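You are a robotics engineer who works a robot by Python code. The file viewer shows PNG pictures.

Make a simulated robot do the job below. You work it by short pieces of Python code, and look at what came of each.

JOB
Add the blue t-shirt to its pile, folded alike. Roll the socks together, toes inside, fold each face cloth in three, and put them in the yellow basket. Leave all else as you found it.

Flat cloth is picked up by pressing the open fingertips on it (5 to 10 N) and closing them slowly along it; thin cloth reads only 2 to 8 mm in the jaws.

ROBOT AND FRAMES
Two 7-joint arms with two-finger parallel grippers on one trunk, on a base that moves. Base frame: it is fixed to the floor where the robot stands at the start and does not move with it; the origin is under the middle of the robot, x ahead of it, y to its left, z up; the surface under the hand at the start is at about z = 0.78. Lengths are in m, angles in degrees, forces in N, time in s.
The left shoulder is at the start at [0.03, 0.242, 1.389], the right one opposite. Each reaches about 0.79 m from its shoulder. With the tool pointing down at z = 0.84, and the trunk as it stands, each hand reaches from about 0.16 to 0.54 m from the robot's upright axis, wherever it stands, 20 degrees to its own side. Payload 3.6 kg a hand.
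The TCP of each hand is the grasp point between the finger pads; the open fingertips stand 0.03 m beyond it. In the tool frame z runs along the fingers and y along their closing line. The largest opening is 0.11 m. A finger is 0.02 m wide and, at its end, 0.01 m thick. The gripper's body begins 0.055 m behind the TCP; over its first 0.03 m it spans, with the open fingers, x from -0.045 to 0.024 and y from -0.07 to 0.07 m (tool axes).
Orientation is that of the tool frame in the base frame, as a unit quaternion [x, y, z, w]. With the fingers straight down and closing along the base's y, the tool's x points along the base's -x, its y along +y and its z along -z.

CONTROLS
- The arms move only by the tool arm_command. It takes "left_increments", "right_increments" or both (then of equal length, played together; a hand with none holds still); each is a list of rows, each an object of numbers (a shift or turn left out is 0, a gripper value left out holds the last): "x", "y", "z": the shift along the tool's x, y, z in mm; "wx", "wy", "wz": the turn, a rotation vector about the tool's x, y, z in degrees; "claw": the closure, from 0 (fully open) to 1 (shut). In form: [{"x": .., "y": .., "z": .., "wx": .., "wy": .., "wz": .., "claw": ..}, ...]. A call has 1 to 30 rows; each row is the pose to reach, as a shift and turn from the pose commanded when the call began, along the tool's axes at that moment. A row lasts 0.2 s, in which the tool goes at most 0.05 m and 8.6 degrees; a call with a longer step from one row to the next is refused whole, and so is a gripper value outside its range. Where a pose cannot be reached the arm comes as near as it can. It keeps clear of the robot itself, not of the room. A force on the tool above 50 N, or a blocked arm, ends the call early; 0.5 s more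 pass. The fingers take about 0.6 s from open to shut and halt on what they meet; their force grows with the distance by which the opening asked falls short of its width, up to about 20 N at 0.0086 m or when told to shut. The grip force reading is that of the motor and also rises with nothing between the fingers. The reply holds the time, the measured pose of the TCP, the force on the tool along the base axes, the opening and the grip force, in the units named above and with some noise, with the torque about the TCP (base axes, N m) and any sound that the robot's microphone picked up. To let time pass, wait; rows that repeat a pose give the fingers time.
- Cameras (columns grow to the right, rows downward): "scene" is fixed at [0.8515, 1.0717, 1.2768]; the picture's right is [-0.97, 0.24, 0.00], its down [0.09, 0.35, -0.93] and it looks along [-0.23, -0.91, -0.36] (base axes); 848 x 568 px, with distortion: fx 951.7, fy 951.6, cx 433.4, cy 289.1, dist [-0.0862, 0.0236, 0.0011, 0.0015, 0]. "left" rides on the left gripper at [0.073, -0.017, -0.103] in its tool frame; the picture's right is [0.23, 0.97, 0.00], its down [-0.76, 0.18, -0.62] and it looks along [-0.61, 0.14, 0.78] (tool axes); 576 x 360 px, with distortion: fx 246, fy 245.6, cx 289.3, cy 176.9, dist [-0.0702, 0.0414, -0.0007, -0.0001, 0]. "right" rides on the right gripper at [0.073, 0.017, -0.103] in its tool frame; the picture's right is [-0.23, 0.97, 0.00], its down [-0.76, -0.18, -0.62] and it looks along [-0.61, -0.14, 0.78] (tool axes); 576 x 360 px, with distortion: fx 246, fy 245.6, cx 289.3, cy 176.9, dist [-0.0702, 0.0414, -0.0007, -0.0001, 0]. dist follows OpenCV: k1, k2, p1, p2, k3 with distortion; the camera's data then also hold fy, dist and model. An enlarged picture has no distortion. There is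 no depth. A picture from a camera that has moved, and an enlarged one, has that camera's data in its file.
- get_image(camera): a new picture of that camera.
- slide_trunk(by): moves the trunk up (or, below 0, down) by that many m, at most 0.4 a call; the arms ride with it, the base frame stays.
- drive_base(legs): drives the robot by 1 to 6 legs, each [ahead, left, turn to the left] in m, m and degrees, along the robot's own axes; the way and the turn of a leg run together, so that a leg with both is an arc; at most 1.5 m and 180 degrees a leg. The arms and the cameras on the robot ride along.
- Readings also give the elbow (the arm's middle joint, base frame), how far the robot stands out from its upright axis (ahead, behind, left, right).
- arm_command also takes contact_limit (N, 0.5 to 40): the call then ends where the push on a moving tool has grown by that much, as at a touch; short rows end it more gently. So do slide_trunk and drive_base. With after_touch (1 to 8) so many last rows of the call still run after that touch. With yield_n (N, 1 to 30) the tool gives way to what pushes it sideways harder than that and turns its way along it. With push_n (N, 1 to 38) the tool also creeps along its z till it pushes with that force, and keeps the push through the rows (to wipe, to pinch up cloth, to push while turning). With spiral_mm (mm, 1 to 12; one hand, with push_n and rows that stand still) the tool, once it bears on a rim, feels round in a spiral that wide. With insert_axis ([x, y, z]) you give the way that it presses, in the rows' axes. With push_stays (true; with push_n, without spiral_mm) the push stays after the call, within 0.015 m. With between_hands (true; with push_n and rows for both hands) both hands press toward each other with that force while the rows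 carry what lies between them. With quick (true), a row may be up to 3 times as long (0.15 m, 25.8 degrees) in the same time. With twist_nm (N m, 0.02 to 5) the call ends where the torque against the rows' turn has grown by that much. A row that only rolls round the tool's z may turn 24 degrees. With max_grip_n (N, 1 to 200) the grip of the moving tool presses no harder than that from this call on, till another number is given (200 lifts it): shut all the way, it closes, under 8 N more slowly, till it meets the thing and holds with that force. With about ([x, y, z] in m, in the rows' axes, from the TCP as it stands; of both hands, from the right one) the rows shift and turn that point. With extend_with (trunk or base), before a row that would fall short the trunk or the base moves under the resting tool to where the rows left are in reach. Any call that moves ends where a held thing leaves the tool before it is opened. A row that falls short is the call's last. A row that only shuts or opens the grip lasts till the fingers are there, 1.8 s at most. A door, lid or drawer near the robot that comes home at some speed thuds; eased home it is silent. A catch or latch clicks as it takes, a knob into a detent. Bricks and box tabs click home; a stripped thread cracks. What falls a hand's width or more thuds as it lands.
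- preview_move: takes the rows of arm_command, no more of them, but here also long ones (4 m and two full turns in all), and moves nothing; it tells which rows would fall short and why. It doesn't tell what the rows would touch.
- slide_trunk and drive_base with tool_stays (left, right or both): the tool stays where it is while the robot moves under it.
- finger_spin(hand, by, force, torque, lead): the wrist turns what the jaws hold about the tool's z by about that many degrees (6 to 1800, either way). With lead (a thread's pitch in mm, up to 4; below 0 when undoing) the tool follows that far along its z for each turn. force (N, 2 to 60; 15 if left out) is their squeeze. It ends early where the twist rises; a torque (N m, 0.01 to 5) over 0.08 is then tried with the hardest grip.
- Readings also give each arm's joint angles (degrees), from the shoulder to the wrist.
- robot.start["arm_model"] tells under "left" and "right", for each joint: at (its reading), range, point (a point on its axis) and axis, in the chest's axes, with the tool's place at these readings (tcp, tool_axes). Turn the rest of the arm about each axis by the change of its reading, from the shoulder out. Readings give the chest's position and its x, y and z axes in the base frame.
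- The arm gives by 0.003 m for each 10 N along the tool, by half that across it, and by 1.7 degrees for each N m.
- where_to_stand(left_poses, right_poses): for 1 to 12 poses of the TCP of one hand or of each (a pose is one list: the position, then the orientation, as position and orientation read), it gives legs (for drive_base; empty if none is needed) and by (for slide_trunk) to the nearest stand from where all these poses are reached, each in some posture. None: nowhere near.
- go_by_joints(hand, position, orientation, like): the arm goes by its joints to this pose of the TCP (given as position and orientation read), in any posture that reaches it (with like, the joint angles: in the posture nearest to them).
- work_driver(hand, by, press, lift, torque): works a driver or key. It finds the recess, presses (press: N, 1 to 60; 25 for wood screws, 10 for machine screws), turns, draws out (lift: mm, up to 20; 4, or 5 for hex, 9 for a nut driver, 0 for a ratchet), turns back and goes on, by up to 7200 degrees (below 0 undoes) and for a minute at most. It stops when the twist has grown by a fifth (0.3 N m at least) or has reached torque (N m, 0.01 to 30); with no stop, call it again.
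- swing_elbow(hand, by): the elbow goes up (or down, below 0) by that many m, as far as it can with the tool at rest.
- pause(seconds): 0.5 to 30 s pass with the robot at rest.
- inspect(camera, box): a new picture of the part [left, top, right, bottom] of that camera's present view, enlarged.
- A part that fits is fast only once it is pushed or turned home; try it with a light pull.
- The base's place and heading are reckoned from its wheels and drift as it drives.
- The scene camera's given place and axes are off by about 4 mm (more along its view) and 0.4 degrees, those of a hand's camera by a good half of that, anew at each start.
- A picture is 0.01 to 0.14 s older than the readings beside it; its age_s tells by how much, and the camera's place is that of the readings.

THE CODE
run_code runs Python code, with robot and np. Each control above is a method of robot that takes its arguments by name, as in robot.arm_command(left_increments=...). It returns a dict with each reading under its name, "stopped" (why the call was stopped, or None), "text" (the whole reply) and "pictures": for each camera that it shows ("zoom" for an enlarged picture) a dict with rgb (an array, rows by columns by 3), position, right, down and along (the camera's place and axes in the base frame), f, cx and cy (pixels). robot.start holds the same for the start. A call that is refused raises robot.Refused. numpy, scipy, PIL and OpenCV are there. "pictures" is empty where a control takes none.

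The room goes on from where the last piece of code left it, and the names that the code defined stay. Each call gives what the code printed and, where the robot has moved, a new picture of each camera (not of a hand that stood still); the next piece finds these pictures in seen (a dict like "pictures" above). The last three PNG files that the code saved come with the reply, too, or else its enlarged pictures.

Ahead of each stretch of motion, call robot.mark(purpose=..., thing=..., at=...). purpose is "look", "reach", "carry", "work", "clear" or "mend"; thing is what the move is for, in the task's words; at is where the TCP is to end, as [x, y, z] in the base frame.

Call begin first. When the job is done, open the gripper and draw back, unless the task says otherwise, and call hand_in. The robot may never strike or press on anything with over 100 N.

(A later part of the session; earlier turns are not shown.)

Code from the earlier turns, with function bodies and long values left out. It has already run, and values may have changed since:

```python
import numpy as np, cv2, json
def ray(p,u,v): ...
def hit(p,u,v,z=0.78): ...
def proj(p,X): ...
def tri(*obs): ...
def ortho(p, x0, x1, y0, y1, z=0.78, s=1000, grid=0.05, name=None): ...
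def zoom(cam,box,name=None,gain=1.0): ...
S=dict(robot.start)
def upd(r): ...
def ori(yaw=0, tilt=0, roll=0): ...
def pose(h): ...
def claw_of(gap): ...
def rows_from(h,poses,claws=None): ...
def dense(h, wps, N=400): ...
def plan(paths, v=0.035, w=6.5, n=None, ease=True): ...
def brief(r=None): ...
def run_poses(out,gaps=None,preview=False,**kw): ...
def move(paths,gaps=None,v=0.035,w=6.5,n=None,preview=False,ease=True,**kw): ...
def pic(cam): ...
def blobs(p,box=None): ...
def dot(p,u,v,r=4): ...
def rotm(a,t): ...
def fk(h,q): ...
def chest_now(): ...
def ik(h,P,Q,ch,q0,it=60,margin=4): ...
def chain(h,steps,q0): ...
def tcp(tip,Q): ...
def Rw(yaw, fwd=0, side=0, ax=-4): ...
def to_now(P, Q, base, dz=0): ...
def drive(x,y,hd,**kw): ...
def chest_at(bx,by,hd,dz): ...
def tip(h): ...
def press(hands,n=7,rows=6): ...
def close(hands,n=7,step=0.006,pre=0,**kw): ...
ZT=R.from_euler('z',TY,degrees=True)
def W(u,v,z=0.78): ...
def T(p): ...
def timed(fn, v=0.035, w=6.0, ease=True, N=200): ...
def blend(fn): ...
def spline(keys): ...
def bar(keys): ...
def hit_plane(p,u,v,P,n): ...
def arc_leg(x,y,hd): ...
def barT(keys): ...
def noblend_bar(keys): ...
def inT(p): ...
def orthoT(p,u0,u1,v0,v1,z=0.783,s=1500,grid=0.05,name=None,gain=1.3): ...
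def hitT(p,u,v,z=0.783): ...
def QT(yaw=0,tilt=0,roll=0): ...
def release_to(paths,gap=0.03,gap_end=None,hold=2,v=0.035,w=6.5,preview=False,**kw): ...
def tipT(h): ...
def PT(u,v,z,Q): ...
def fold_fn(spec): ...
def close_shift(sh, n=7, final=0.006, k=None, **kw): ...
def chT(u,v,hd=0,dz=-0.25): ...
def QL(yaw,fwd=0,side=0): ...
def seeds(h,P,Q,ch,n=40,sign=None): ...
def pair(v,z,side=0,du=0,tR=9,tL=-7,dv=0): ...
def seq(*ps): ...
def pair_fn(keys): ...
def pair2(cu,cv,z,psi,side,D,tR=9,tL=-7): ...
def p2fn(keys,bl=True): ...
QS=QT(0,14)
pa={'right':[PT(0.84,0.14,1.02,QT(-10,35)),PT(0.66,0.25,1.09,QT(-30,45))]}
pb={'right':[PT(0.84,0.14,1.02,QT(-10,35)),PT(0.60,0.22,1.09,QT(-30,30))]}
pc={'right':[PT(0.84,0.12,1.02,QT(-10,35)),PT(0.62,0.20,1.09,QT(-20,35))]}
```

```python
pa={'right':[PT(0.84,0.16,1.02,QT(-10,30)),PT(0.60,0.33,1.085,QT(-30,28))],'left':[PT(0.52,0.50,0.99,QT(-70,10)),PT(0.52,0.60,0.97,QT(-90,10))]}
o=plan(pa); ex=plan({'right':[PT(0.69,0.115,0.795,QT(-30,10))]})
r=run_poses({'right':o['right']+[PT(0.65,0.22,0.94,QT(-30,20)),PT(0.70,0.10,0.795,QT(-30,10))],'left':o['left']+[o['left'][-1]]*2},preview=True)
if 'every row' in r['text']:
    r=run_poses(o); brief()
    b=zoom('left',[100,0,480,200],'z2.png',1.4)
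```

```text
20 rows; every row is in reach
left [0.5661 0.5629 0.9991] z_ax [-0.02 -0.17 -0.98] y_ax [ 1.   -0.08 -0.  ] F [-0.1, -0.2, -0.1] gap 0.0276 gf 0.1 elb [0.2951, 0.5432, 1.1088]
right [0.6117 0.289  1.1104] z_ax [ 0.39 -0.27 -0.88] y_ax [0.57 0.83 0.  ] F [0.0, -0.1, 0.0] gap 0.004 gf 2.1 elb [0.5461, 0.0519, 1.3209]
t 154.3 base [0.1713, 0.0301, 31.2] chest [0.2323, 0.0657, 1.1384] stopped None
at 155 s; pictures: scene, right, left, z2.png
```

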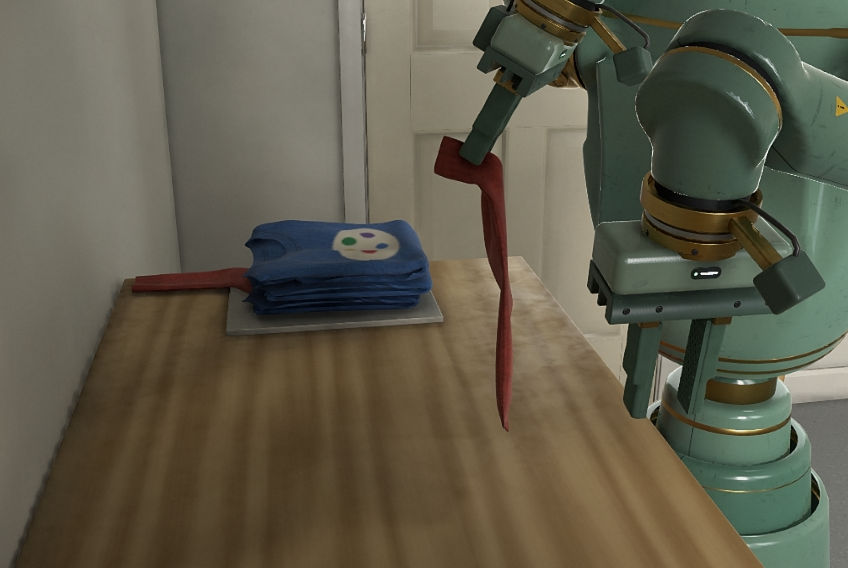

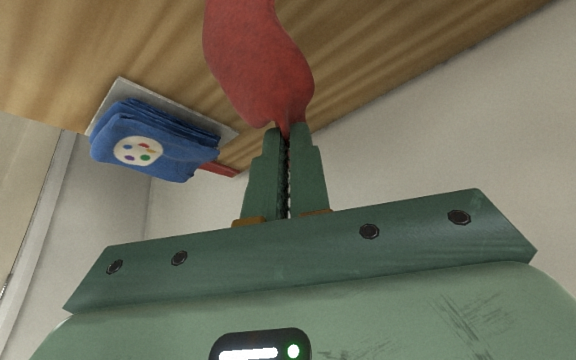

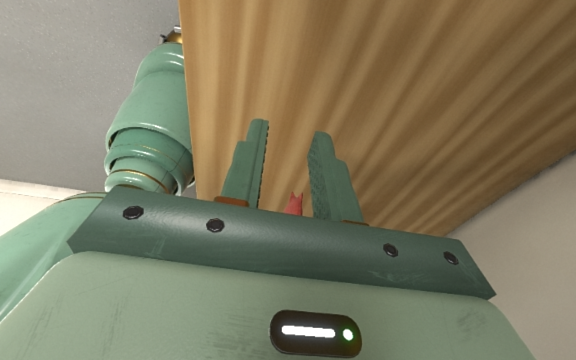

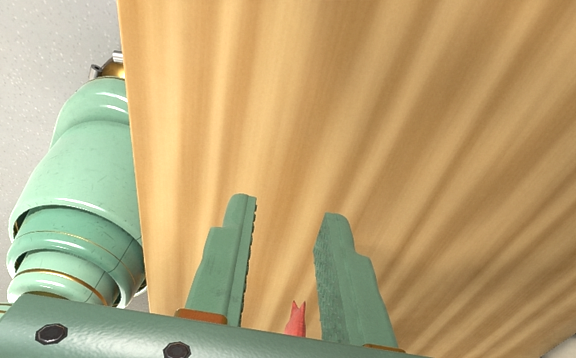

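```python
P18=dict(seen)
X,e=tri((P18['scene'],507,431),(P18['left'],297,192)); print(T(X),e,tipT('right'))
def line_fn(h,keys,bl=True):
    # keys: u,v,z,yaw,tilt,roll of the fingertips
    f=spline(keys); g=lambda s:{h:(lambda k:PT(k[0],k[1],k[2],QT(k[3],k[4],k[5])))(f(s))}
    return blend(g) if bl else g
t0=tipT('right')
o1=timed(line_fn('right',[[*t0,-30,28,0],[0.575,0.36,1.075,-52,24,0]]),v=0.025)
o2=timed(line_fn('right',[[0.575,0.36,1.075,-52,24,0],[0.65,0.25,0.945,-48,20,0],[0.715,0.155,0.83,-36,12,0],[0.74,0.12,0.792,-28,6,0]],False),v=0.024)
r=run_poses({'right':o1['right']+o2['right']},preview=True)
b=zoom('scene',[400,110,620,450],'z2.png',1.6)
```

```text
[0.5737 0.4029 0.8515] [np.float64(5.831753519310696e-05), np.float64(5.8317535193282986e-05)] [0.5995 0.3291 1.084 ]
26 rows; right hand would fall short: row 3, 4, 5, 6, 7, 8, 9, 10, 11 (row 3: joint 5, 7 at its end (1 is at the shoulder); short by 0.008 m and 5.0 degrees; another posture of the arm reaches the last pose; with extend_with the robot looks for a place from which the rows are in reach)
at 160 s; pictures: scene, z2.png
```

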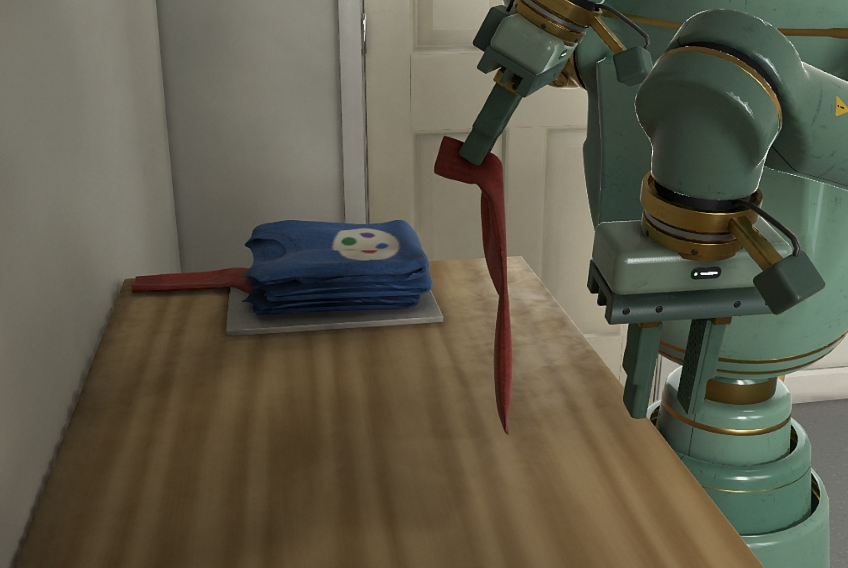

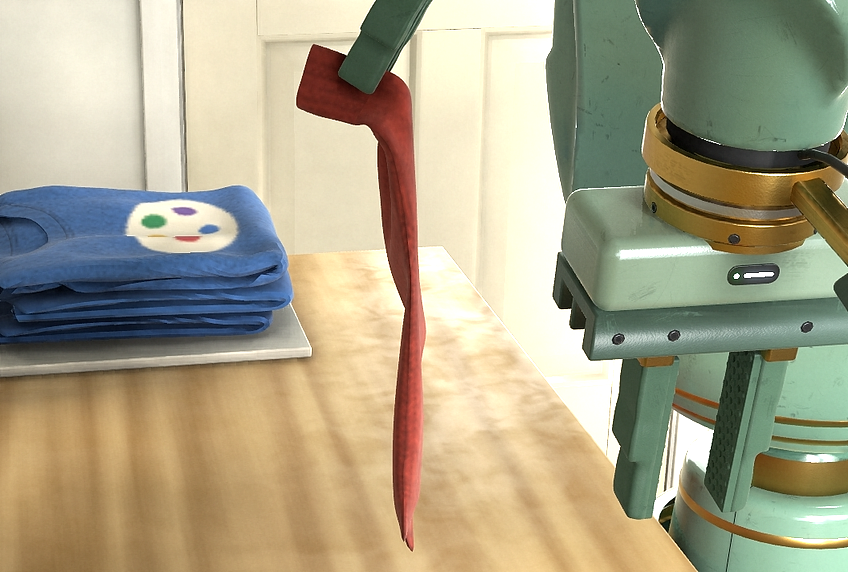

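```python
LAY=[[0.49,0.255,1.035,-26,16,0],[0.60,0.215,0.925,-20,14,0],[0.70,0.18,0.83,-10,9,0],[0.745,0.165,0.792,-5,5,0]]
o1=timed(line_fn('right',[[*t0,-30,28,0],LAY[0]]),v=0.022)
o2=timed(line_fn('right',LAY,False),v=0.024)
r=run_poses({'right':o1['right']+o2['right']},preview=True)
if 'every row' in r['text']:
    r=run_poses(o1); a=zoom('scene',[400,150,848,500],'z1.png',1.6)
    r=run_poses(o2); brief()
    P19={k:pic(k) for k in('left','right','scene')}
    orthoT(P19['scene'],0.40,0.85,0.0,0.5,name='o1.png',s=1600)
```

```text
27 rows; every row is in reach
left [0.5662 0.5628 0.9991] z_ax [-0.02 -0.17 -0.98] y_ax [ 1.   -0.08 -0.  ] F [-0.1, -0.3, -0.1] gap 0.0276 gf 0.1 elb [0.295, 0.543, 1.1091]
right [0.7537 0.1075 0.8222] z_ax [ 0.08 -0.02 -1.  ] y_ax [ 0.16  0.99 -0.  ] F [-0.4, -0.4, 0.0] gap 0.004 gf 2.5 elb [0.6871, -0.14, 1.1488]
t 172.2 base [0.1713, 0.0301, 31.2] chest [0.2324, 0.0657, 1.1381] stopped None
at 172 s; pictures: scene, right, z1.png, o1.png
```

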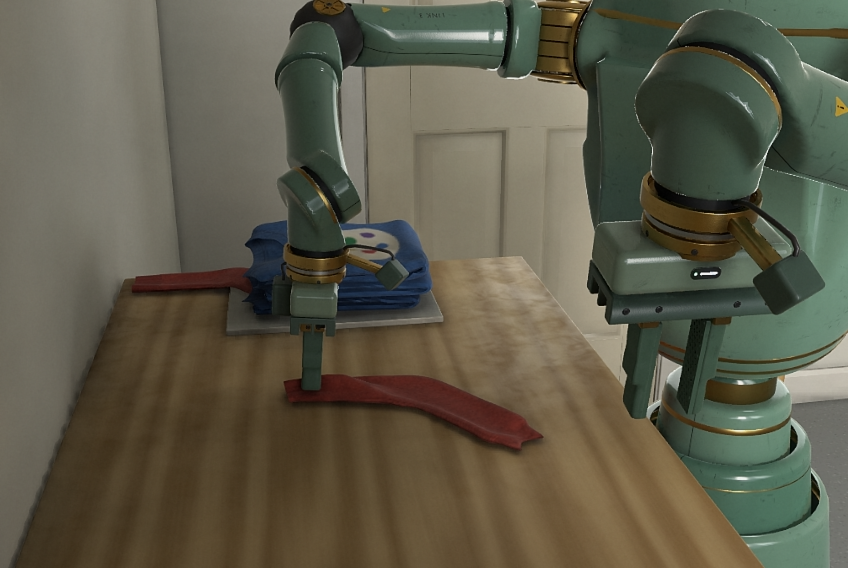

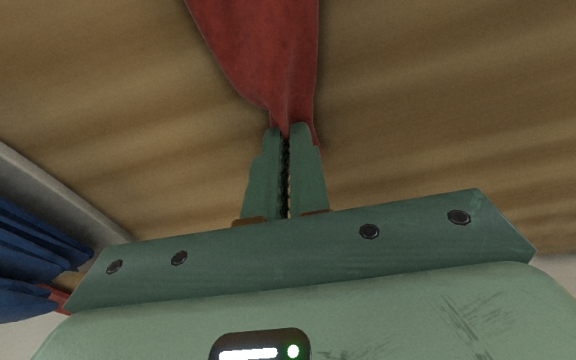

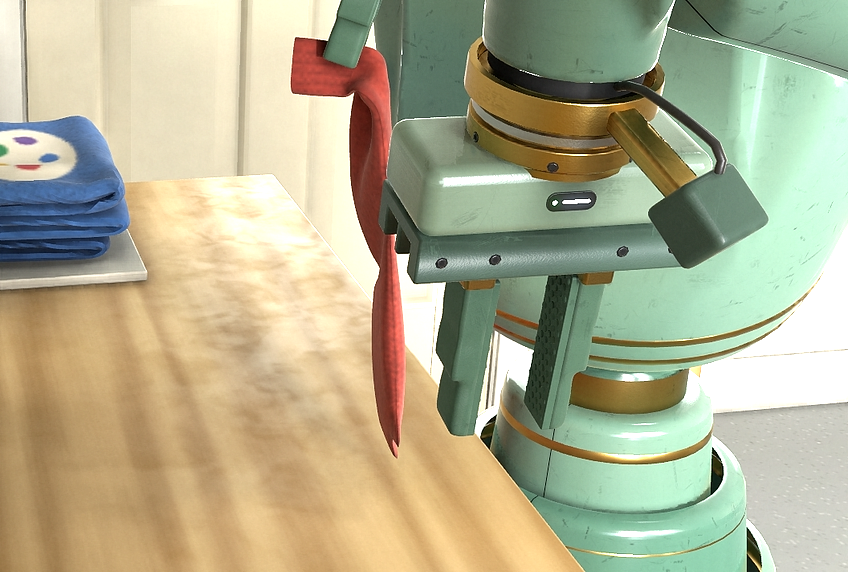

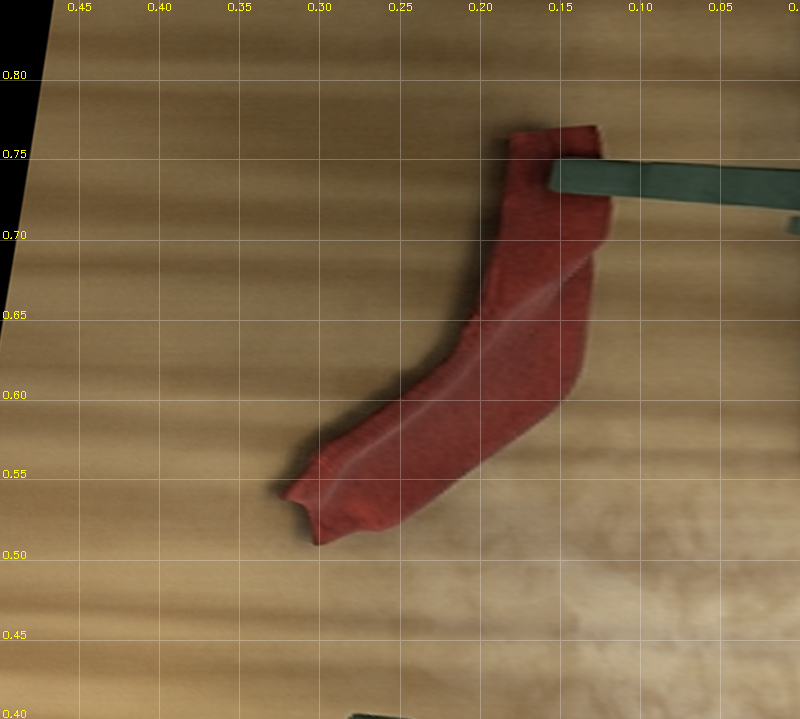

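```python
pa={'right':[PT(0.745,0.16,0.85,QT(-5,5)),PT(0.85,-0.02,0.93,QT(0,12)),PT(0.925,-0.226,0.88,QS)]}
robot.mark(purpose='reach',thing='socks',at=[float(a) for a in PT(0.952,-0.226,0.783,QS)[0]])
r=release_to(pa,gap=0.036,v=0.04); brief()
P20={k:pic(k) for k in('right','scene')}
orthoT(P20['right'],0.80,1.03,-0.35,-0.1,name='o2.png',grid=0.025,s=2200,z=0.787)
orthoT(P20['scene'],0.40,0.85,0.0,0.5,name='o1.png',s=1600)
a=zoom('scene',[260,340,560,480],'z1.png',1.8)
```

```text
left [0.5662 0.5625 0.9992] z_ax [-0.02 -0.17 -0.98] y_ax [ 1.   -0.08 -0.  ] F [0.0, -0.4, 0.0] gap 0.0276 gf 0.1 elb [0.2948, 0.542, 1.1099]
right [ 0.8968 -0.2974  0.9088] z_ax [ 0.24 -0.02 -0.97] y_ax [ 0.08  1.   -0.  ] F [-0.5, -0.1, 0.1] gap 0.036 gf 0.0 elb [0.574, -0.3721, 1.1372]
t 176.9 base [0.1713, 0.0301, 31.2] chest [0.2319, 0.0651, 1.1394] stopped None
at 177 s; pictures: scene, right, o2.png, o1.png, z1.png
```

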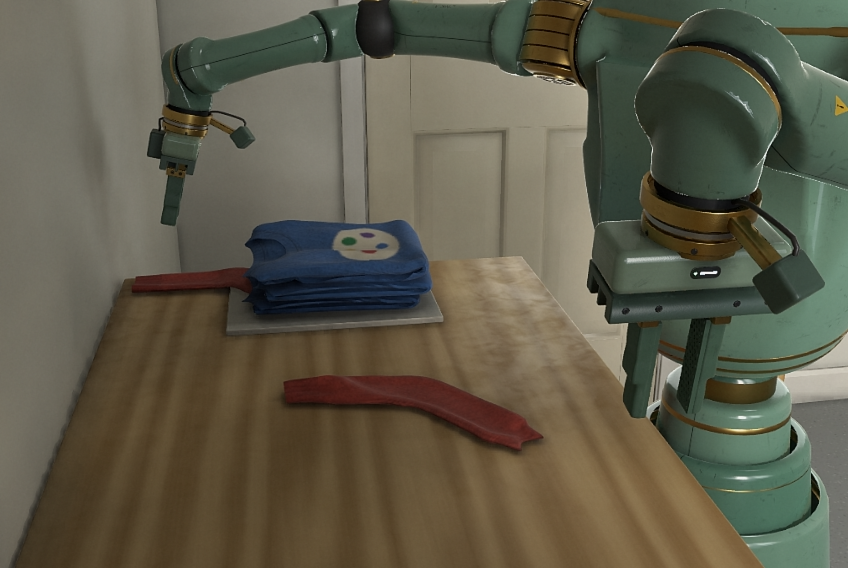

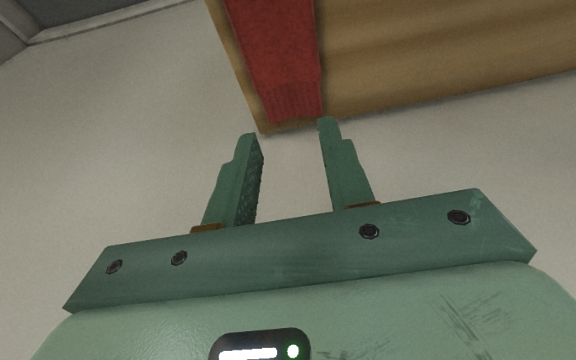

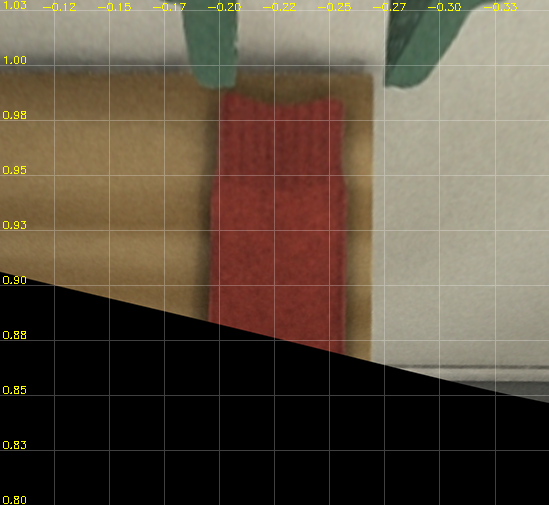

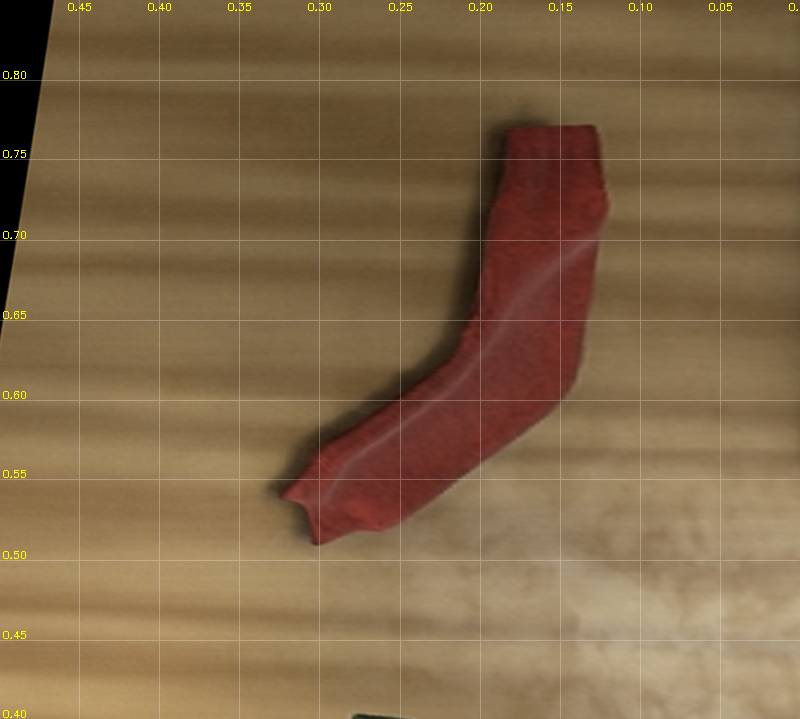

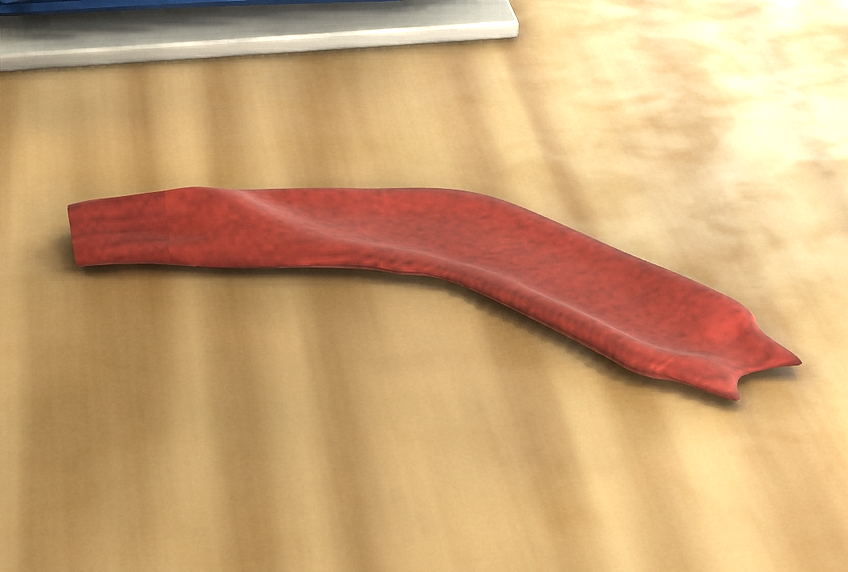

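```python
def close_shift(sh,n=7,final=0.006,k=None,**kw):
    # sh[h]: -1 keeps the finger at tool -y still, +1 the one at +y, 0 closes to the middle
    g={h:S[h+'_finger_gap'] for h in sh}; k=k or int(np.ceil((min(g.values())-final)/0.0042)); a={}
    for h in sh:
        rows=[]; s_=sh[h] if sh[h]!=0 else 0.12
        for i in range(k):
            gi=g[h]+(final-g[h])*(i+1)/k
            rows.append({'y':round(s_*(g[h]-gi)/2*1000,2),'claw':round(claw_of(gi),4) if i<k-1 else 1.0})
        rows+=[dict(rows[-1])]*2
        a[h+'_increments']=rows
    return upd(robot.arm_command(**a,push_n=n,**kw))
r=move({'right':[PT(0.945,-0.2285,0.83,QS),PT(0.952,-0.2285,0.797,QS)]},v=0.025)
r=press(['right'],n=6,rows=8)
r=close_shift({'right':0},n=6,final=0.008); brief(); print(tipT('right'))
if S['right_finger_gap']>0.0025:
    robot.mark(purpose='carry',thing='socks',at=[float(a) for a in PT(0.745,0.165,0.80,QS)[0]])
    r=move({'right':[PT(0.96,-0.25,0.81,QS),PT(0.96,-0.33,0.84,QT(-10,18))]},v=0.02,contact_limit=6); brief()
b=zoom('scene',[100,170,460,400],'z2.png',1.8)
```

```text
left [0.5656 0.5627 0.9994] z_ax [-0.02 -0.17 -0.98] y_ax [ 1.   -0.08 -0.  ] F [-0.2, -0.4, -0.1] gap 0.0276 gf 0.1 elb [0.2948, 0.542, 1.1099]
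right [ 0.928  -0.3004  0.8128] z_ax [ 0.24 -0.02 -0.97] y_ax [0.08 1.   0.  ] F [-0.8, -0.9, 6.2] gap 0.0039 gf 5.5 elb [0.6198, -0.3239, 1.1189]
t 188.6 base [0.1713, 0.0301, 31.2] chest [0.2313, 0.0654, 1.1392] stopped None
[ 0.956  -0.2266  0.7837]
left [0.5662 0.5625 0.9992] z_ax [-0.02 -0.17 -0.98] y_ax [ 1.   -0.08 -0.  ] F [0.1, -0.4, 0.0] gap 0.0276 gf 0.0 elb [0.2948, 0.542, 1.1099]
right [ 0.9219 -0.4018  0.8665] z_ax [ 0.3  -0.08 -0.95] y_ax [ 0.25  0.97 -0.  ] F [-0.8, 0.9, -0.3] gap 0.0039 gf 5.1 elb [0.588, -0.36, 1.1271]
t 193.8 base [0.1713, 0.0301, 31.2] chest [0.2321, 0.0652, 1.1392] stopped None
at 194 s; pictures: scene, right, z2.png
```

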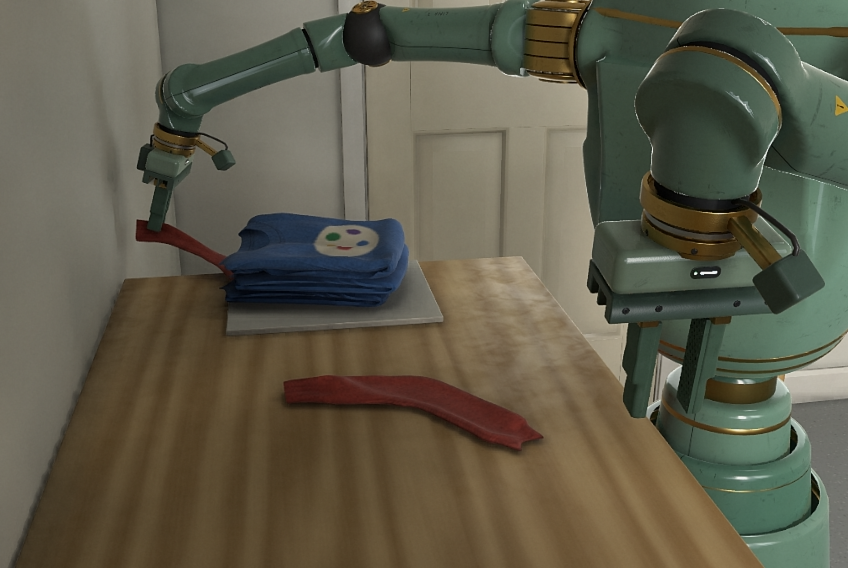

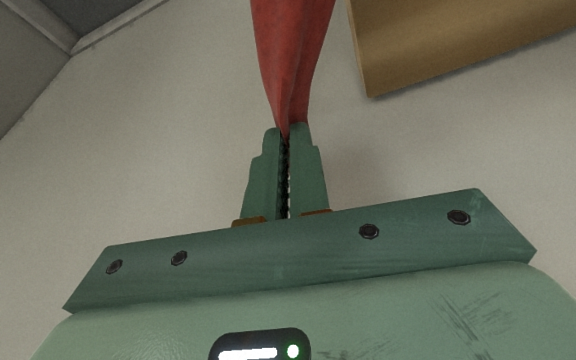

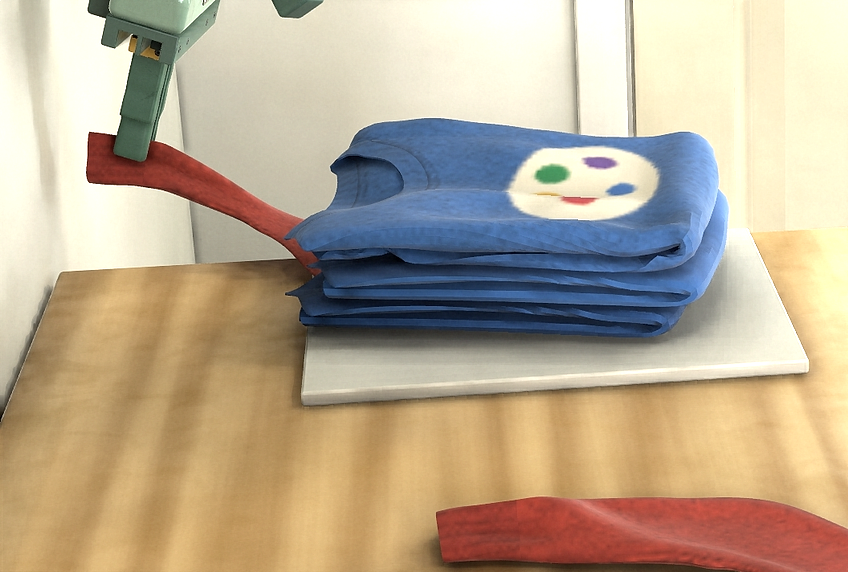

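```python
P21=dict(seen)
def dots(p,guess):
    return [dot(p,*g)[:2] for g in guess]
d0=dots(P20['scene'],[(348,241),(367,234),(383,246)]); d1=dots(P21['scene'],[(333,237),(353,231),(363,242)])
A0=np.array([hitT(P20['scene'],*d,0.852) for d in d0]); A1=np.array([hitT(P21['scene'],*d,0.852) for d in d1]); print(A0,A1,A1-A0)
orthoT(P20['scene'],0.50,1.0,-0.45,0.05,name='o1.png',s=1500,z=0.852,grid=0.05,gain=1.7)
orthoT(P21['scene'],0.50,1.0,-0.45,0.05,name='o2.png',s=1500,z=0.852,grid=0.05,gain=1.7)
z21=zoom('scene',[200,190,460,350],'z2.png',1.8)
```

```text
[[ 0.6678 -0.1711  0.852 ]
 [ 0.6384 -0.1965  0.852 ]
 [ 0.6234 -0.1414  0.852 ]] [[ 0.6893 -0.1968  0.852 ]
 [ 0.6574 -0.2161  0.852 ]
 [ 0.6492 -0.159   0.852 ]] [[ 0.0215 -0.0257  0.    ]
 [ 0.019  -0.0196  0.    ]
 [ 0.0258 -0.0175  0.    ]]
at 194 s; pictures: o1.png, o2.png, z2.png
```

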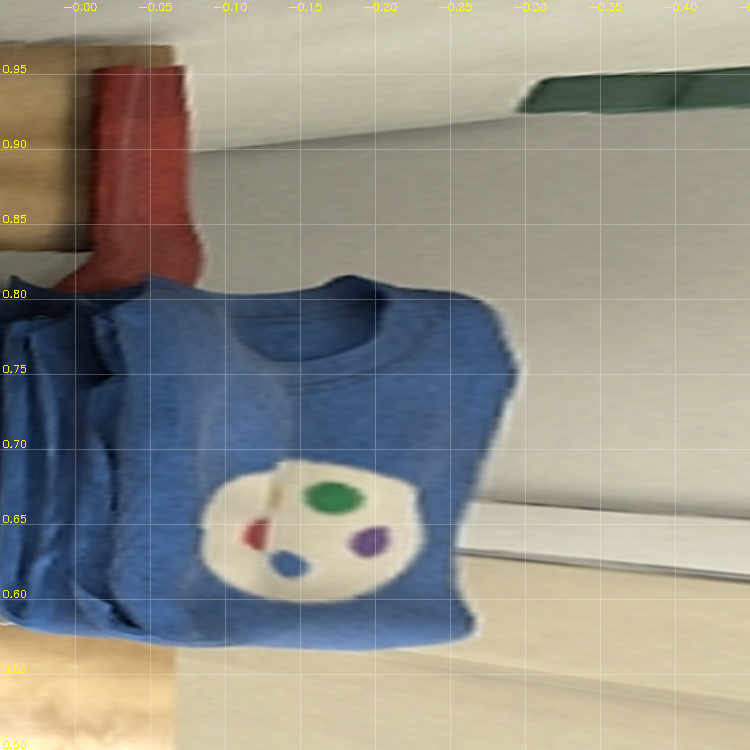

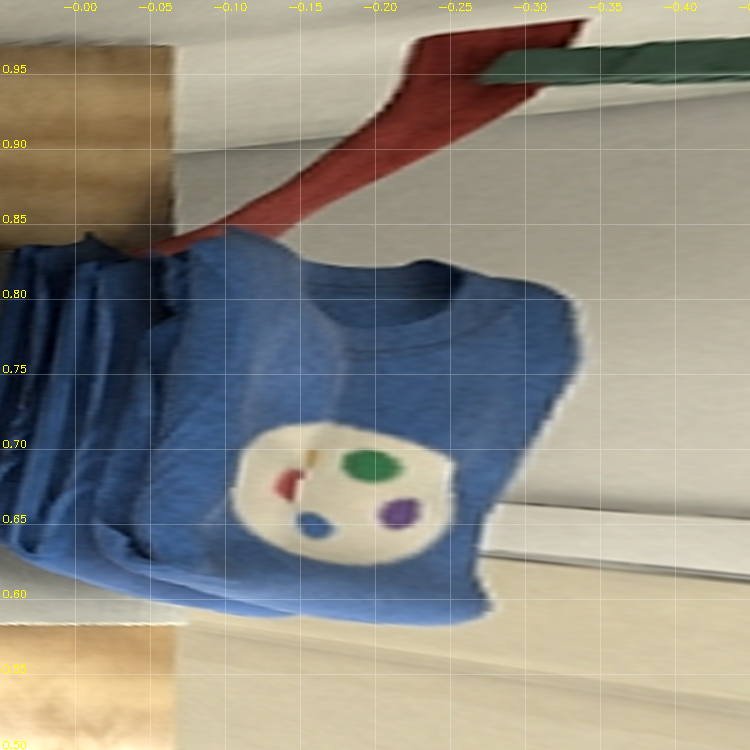

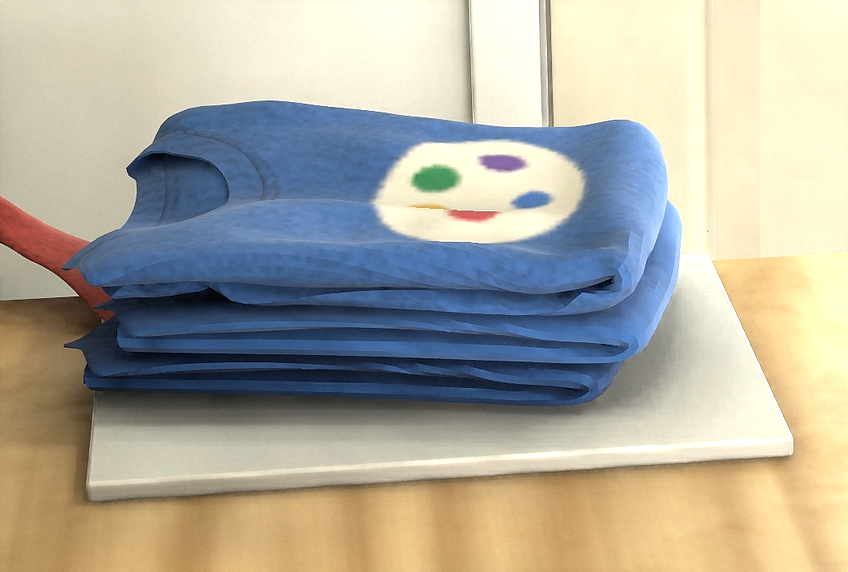

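```python
robot.mark(purpose='mend',thing='socks',at=[float(a) for a in PT(0.858,-0.178,1.04,QT(-10,35))[0]])
t0=tipT('right')
o=timed(line_fn('right',[[*t0,-10,18,0],[0.895,-0.235,0.925,-10,25,0],[0.862,-0.185,0.99,-10,33,0],[0.856,-0.178,1.035,-10,36,0]]),v=0.02)
r=run_poses(o,preview=True)
if 'every row' in r['text']:
    r=run_poses(o); brief()
z22=zoom('scene',[160,90,460,350],'z2.png',1.8)
```

```text
17 rows; every row is in reach
left [0.5663 0.5625 0.9992] z_ax [-0.02 -0.17 -0.98] y_ax [ 1.   -0.08 -0.  ] F [-0.1, -0.5, -0.1] gap 0.0276 gf 0.1 elb [0.295, 0.543, 1.109]
right [ 0.824  -0.2391  1.0592] z_ax [ 0.57 -0.15 -0.81] y_ax [ 0.26  0.97 -0.  ] F [0.3, 0.2, -0.4] gap 0.0037 gf 5.4 elb [0.5222, -0.4071, 1.1279]
t 197.8 base [0.1713, 0.0301, 31.2] chest [0.2326, 0.0656, 1.1374] stopped None
at 198 s; pictures: scene, right, z2.png
```

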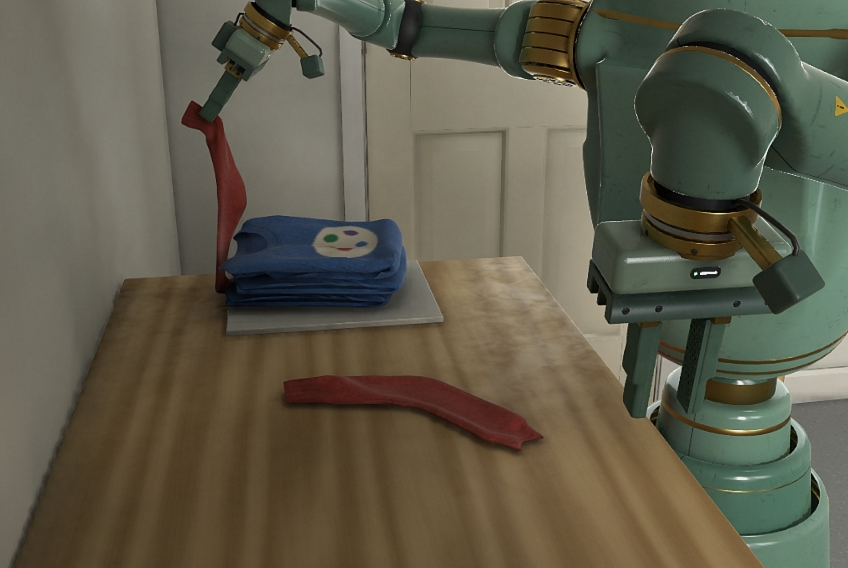

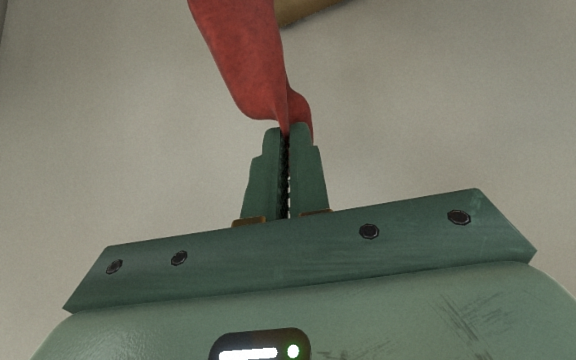

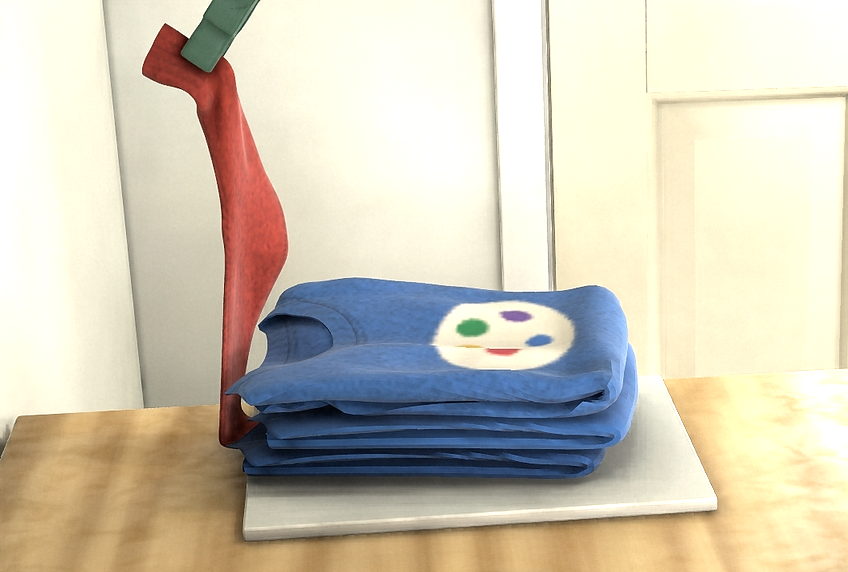

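```python
t0=tipT('right')
o=timed(line_fn('right',[[*t0,-10,36,0],[0.868,-0.17,1.125,-10,40,0]]),v=0.018)
r=run_poses(o); z23=zoom('scene',[160,0,460,350],'z2.png',1.8)
robot.mark(purpose='carry',thing='socks',at=[float(a) for a in PT(0.745,0.165,0.80,QS)[0]])
t0=tipT('right')
o=timed(line_fn('right',[[*t0,-10,40,0],[0.83,0.04,1.12,-15,34,0],[0.62,0.21,1.08,-24,22,0],[0.49,0.255,1.05,-26,16,0]]),v=0.032)
r=run_poses(o,preview=True)
```

```text
22 rows; every row is in reach
at 201 s; pictures: scene, right, z2.png
```

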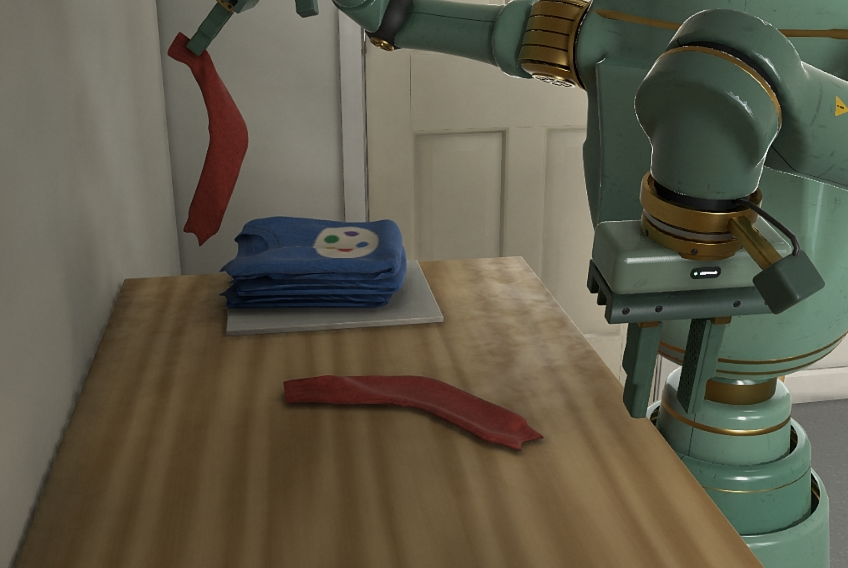

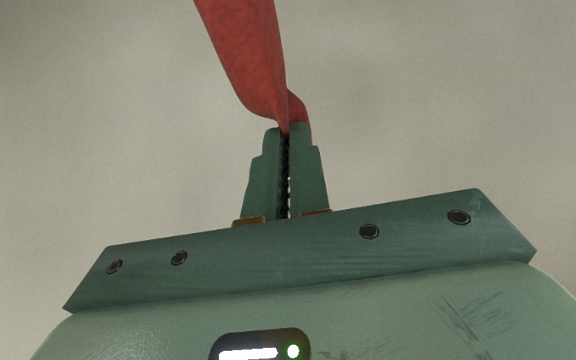

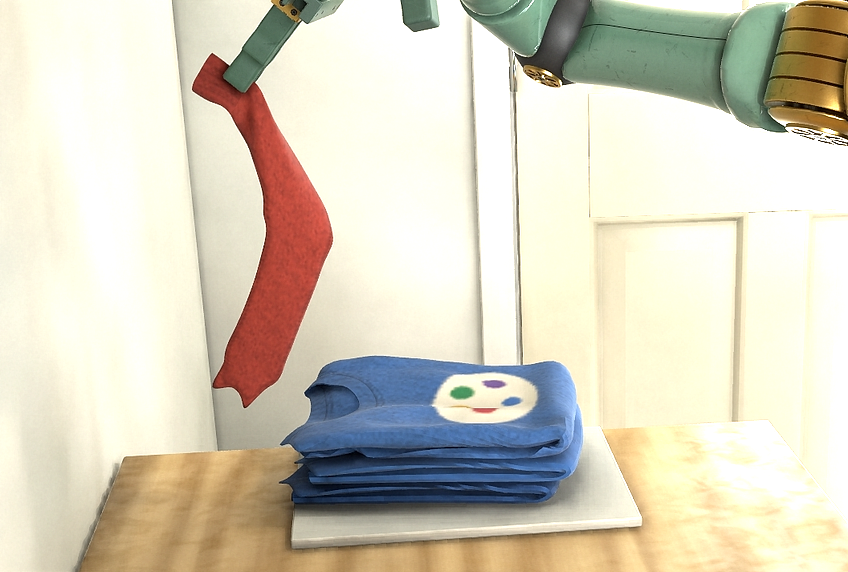

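```python
o=timed(line_fn('right',[[*t0,-10,40,0],[0.83,0.04,1.12,-8,32,0],[0.64,0.21,1.09,-5,20,0],[0.53,0.27,1.075,0,12,0]]),v=0.032)
r=run_poses(o,preview=True)
if 'every row' in r['text']:
    r=run_poses(o); brief()
    a=zoom('scene',[400,90,760,500],'z1.png',1.6)
    b=zoom('left',[220,130,380,230],'z2.png',1.4)
```

```text
21 rows; every row is in reach
left [0.5661 0.5628 0.9992] z_ax [-0.02 -0.17 -0.98] y_ax [ 1.   -0.08 -0.  ] F [-0.2, -0.4, 0.2] gap 0.0276 gf 0.1 elb [0.295, 0.543, 1.109]
right [0.5436 0.2286 1.104 ] z_ax [ 0.21 -0.02 -0.98] y_ax [0.08 1.   0.  ] F [0.0, -0.5, 0.2] gap 0.0037 gf 5.2 elb [0.6181, -0.0338, 1.3049]
t 208.5 base [0.1713, 0.0301, 31.2] chest [0.2324, 0.0659, 1.1374] stopped None
at 210 s; pictures: scene, right, z1.png, z2.png
```

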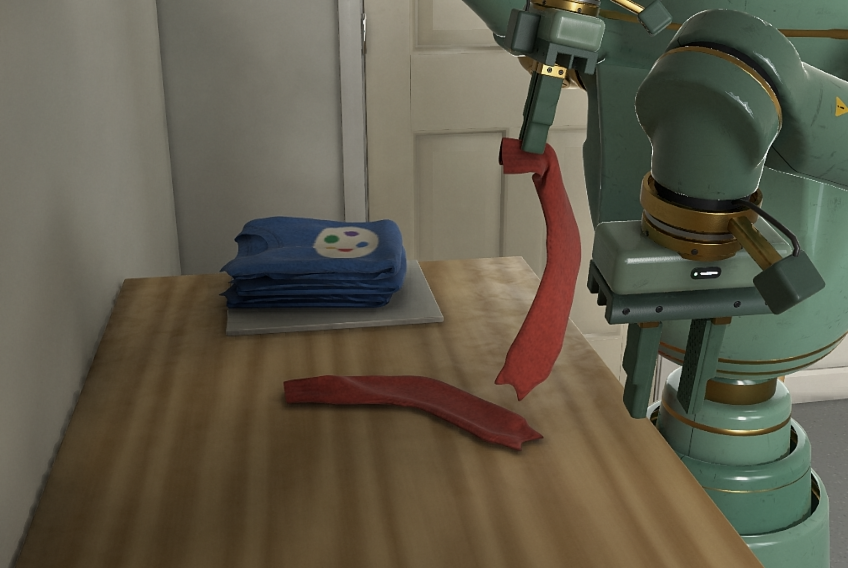

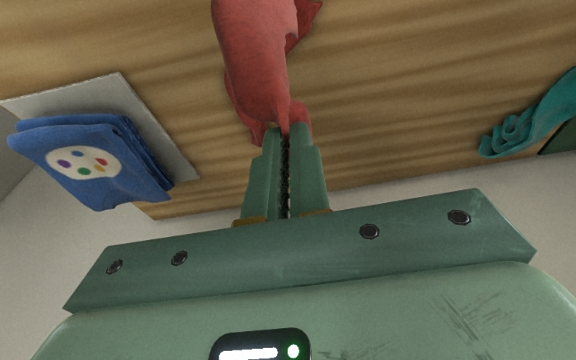

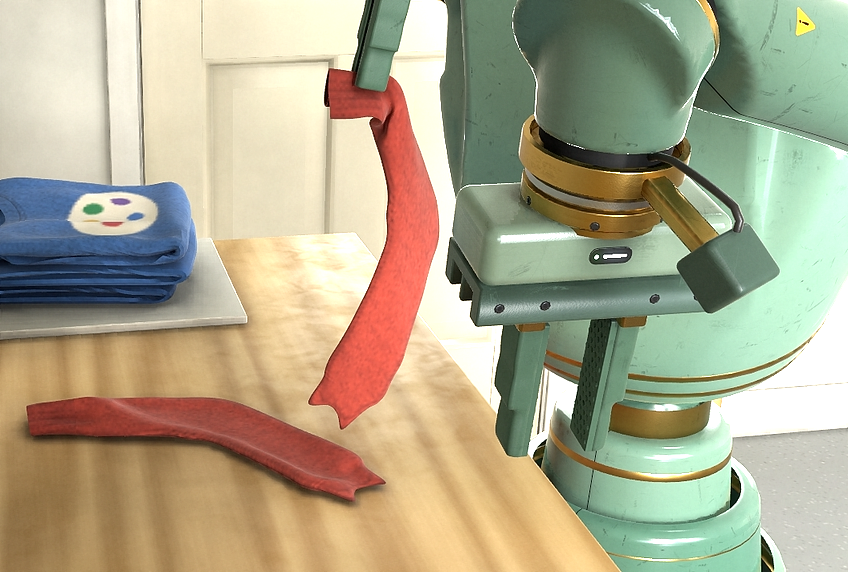

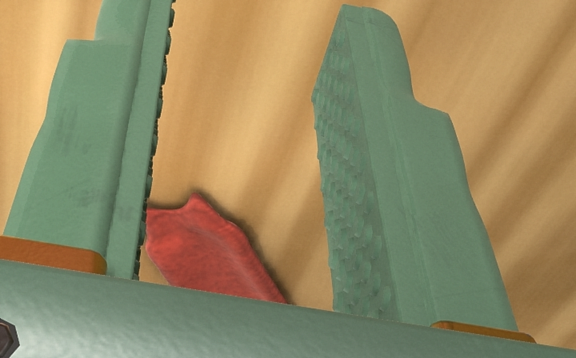

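```python
P22=dict(seen)
zr=zoom('right',[190,0,350,170],'z1.png',1.5)
zs=zoom('scene',[460,120,620,410],'z2.png',1.6)
orthoT(P22['right'],0.50,0.95,-0.35,0.05,name='o1.png',s=1600,z=0.85,grid=0.025,gain=1.4)
```

```text
at 215 s; pictures: z1.png, z2.png, o1.png
```

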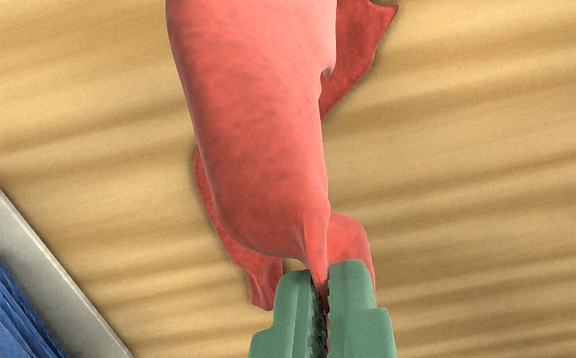

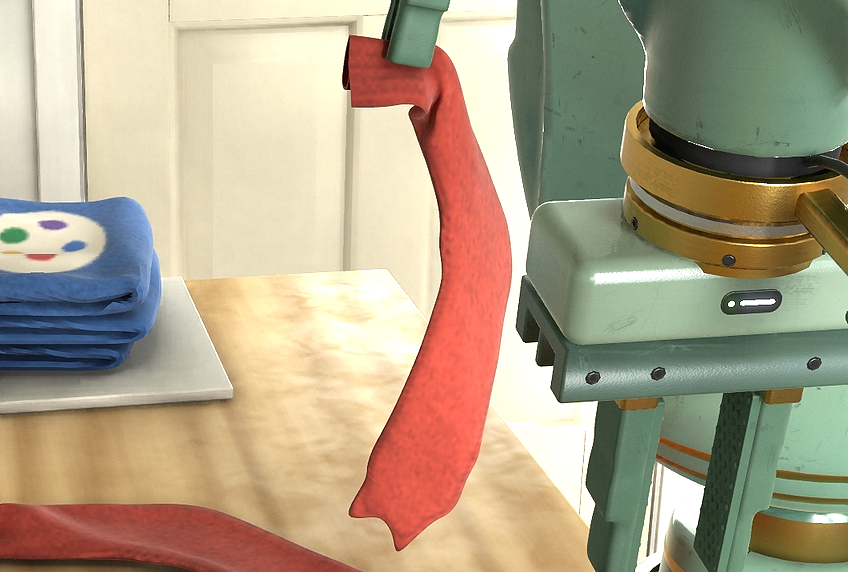

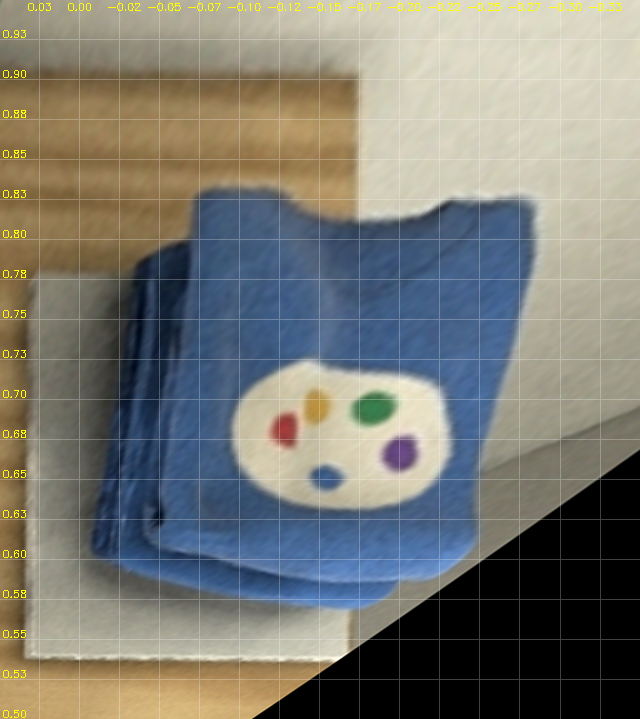

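```python
for a in[(352,516),(398,550)]:
    X,e=tri((zs,*a),(zr,328,72)); print(T(X),e)
g=tip('right')-W(0.02,0,0)
for az in(90,100,110,120,130,140):
    n_=ZT.apply([np.cos(np.radians(az)),np.sin(np.radians(az)),0])
    pts={k:T(hit_plane(zs,*uv,g,n_)) for k,uv in dict(t1=(352,516),t2=(398,550),heel=(512,275),inst=(442,275),a=(385,425),b=(475,465)).items()}
    print(az,'toe gap %.3f ankle %.3f foot %.3f'%(np.linalg.norm(pts['t1']-pts['t2']),np.linalg.norm(pts['heel']-pts['inst']),np.linalg.norm(pts['a']-pts['b'])),((pts['t1']+pts['t2'])/2).round(3),pts['heel'].round(3))
sc=P20['scene']; print(hitT(sc,543,437),hitT(sc,520,450),np.linalg.norm(hitT(sc,543,437)-hitT(sc,520,450)))
```

```text
[0.5503 0.2778 0.8391] [np.float64(0.0044325834009356635), np.float64(0.004432583400935759)]
[0.5404 0.2836 0.828 ] [np.float64(0.018889588280285783), np.float64(0.018889588280285696)]
90 toe gap 0.034 ankle 0.037 foot 0.057 [0.531 0.271 0.822] [0.464 0.271 0.964]
100 toe gap 0.037 ankle 0.041 foot 0.062 [0.532 0.274 0.824] [0.461 0.262 0.96 ]
110 toe gap 0.041 ankle 0.046 foot 0.070 [0.533 0.279 0.826] [0.457 0.251 0.957]
120 toe gap 0.047 ankle 0.055 foot 0.083 [0.535 0.285 0.829] [0.452 0.237 0.951]
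130 toe gap 0.056 ankle 0.072 foot 0.104 [0.537 0.293 0.834] [0.444 0.215 0.944]
140 toe gap 0.072 ankle 0.105 foot 0.144 [0.541 0.307 0.841] [0.431 0.175 0.929]
[0.5091 0.3036 0.783 ] [0.5391 0.325  0.783 ] 0.036845301377649936
at 215 s; pictures: none, as the robot has not moved
```

```python
t0=tipT('right')
LAY2=[[0.522,0.320,1.046,43,12,0],[0.605,0.262,0.945,34,12,0],[0.695,0.20,0.845,14,9,0],[0.745,0.166,0.80,-3,5,0]]
o1=timed(line_fn('right',[[*t0,0,12,0],LAY2[0]]),v=0.02,w=5)
o2=timed(line_fn('right',LAY2,False),v=0.022)
r=run_poses({'right':o1['right']+o2['right']},preview=True)
if 'every row' in r['text']:
    r=run_poses(o1); a=zoom('scene',[400,130,760,500],'z1.png',1.6); brief()
    b=zoom('left',[220,130,380,230],'z2.png',1.4)
```

```text
30 rows; every row is in reach
left [0.5662 0.5628 0.9991] z_ax [-0.02 -0.17 -0.98] y_ax [ 1.   -0.08 -0.  ] F [0.0, -0.1, 0.1] gap 0.0276 gf 0.0 elb [0.2947, 0.5431, 1.1081]
right [0.5401 0.2733 1.0759] z_ax [ 0.16  0.13 -0.98] y_ax [-0.62  0.78  0.  ] F [0.1, -0.2, -0.3] gap 0.0037 gf 4.9 elb [0.6449, -0.0058, 1.2298]
t 218.2 base [0.1713, 0.0301, 31.2] chest [0.2328, 0.0658, 1.1364] stopped None
at 219 s; pictures: scene, right, z1.png, z2.png
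```

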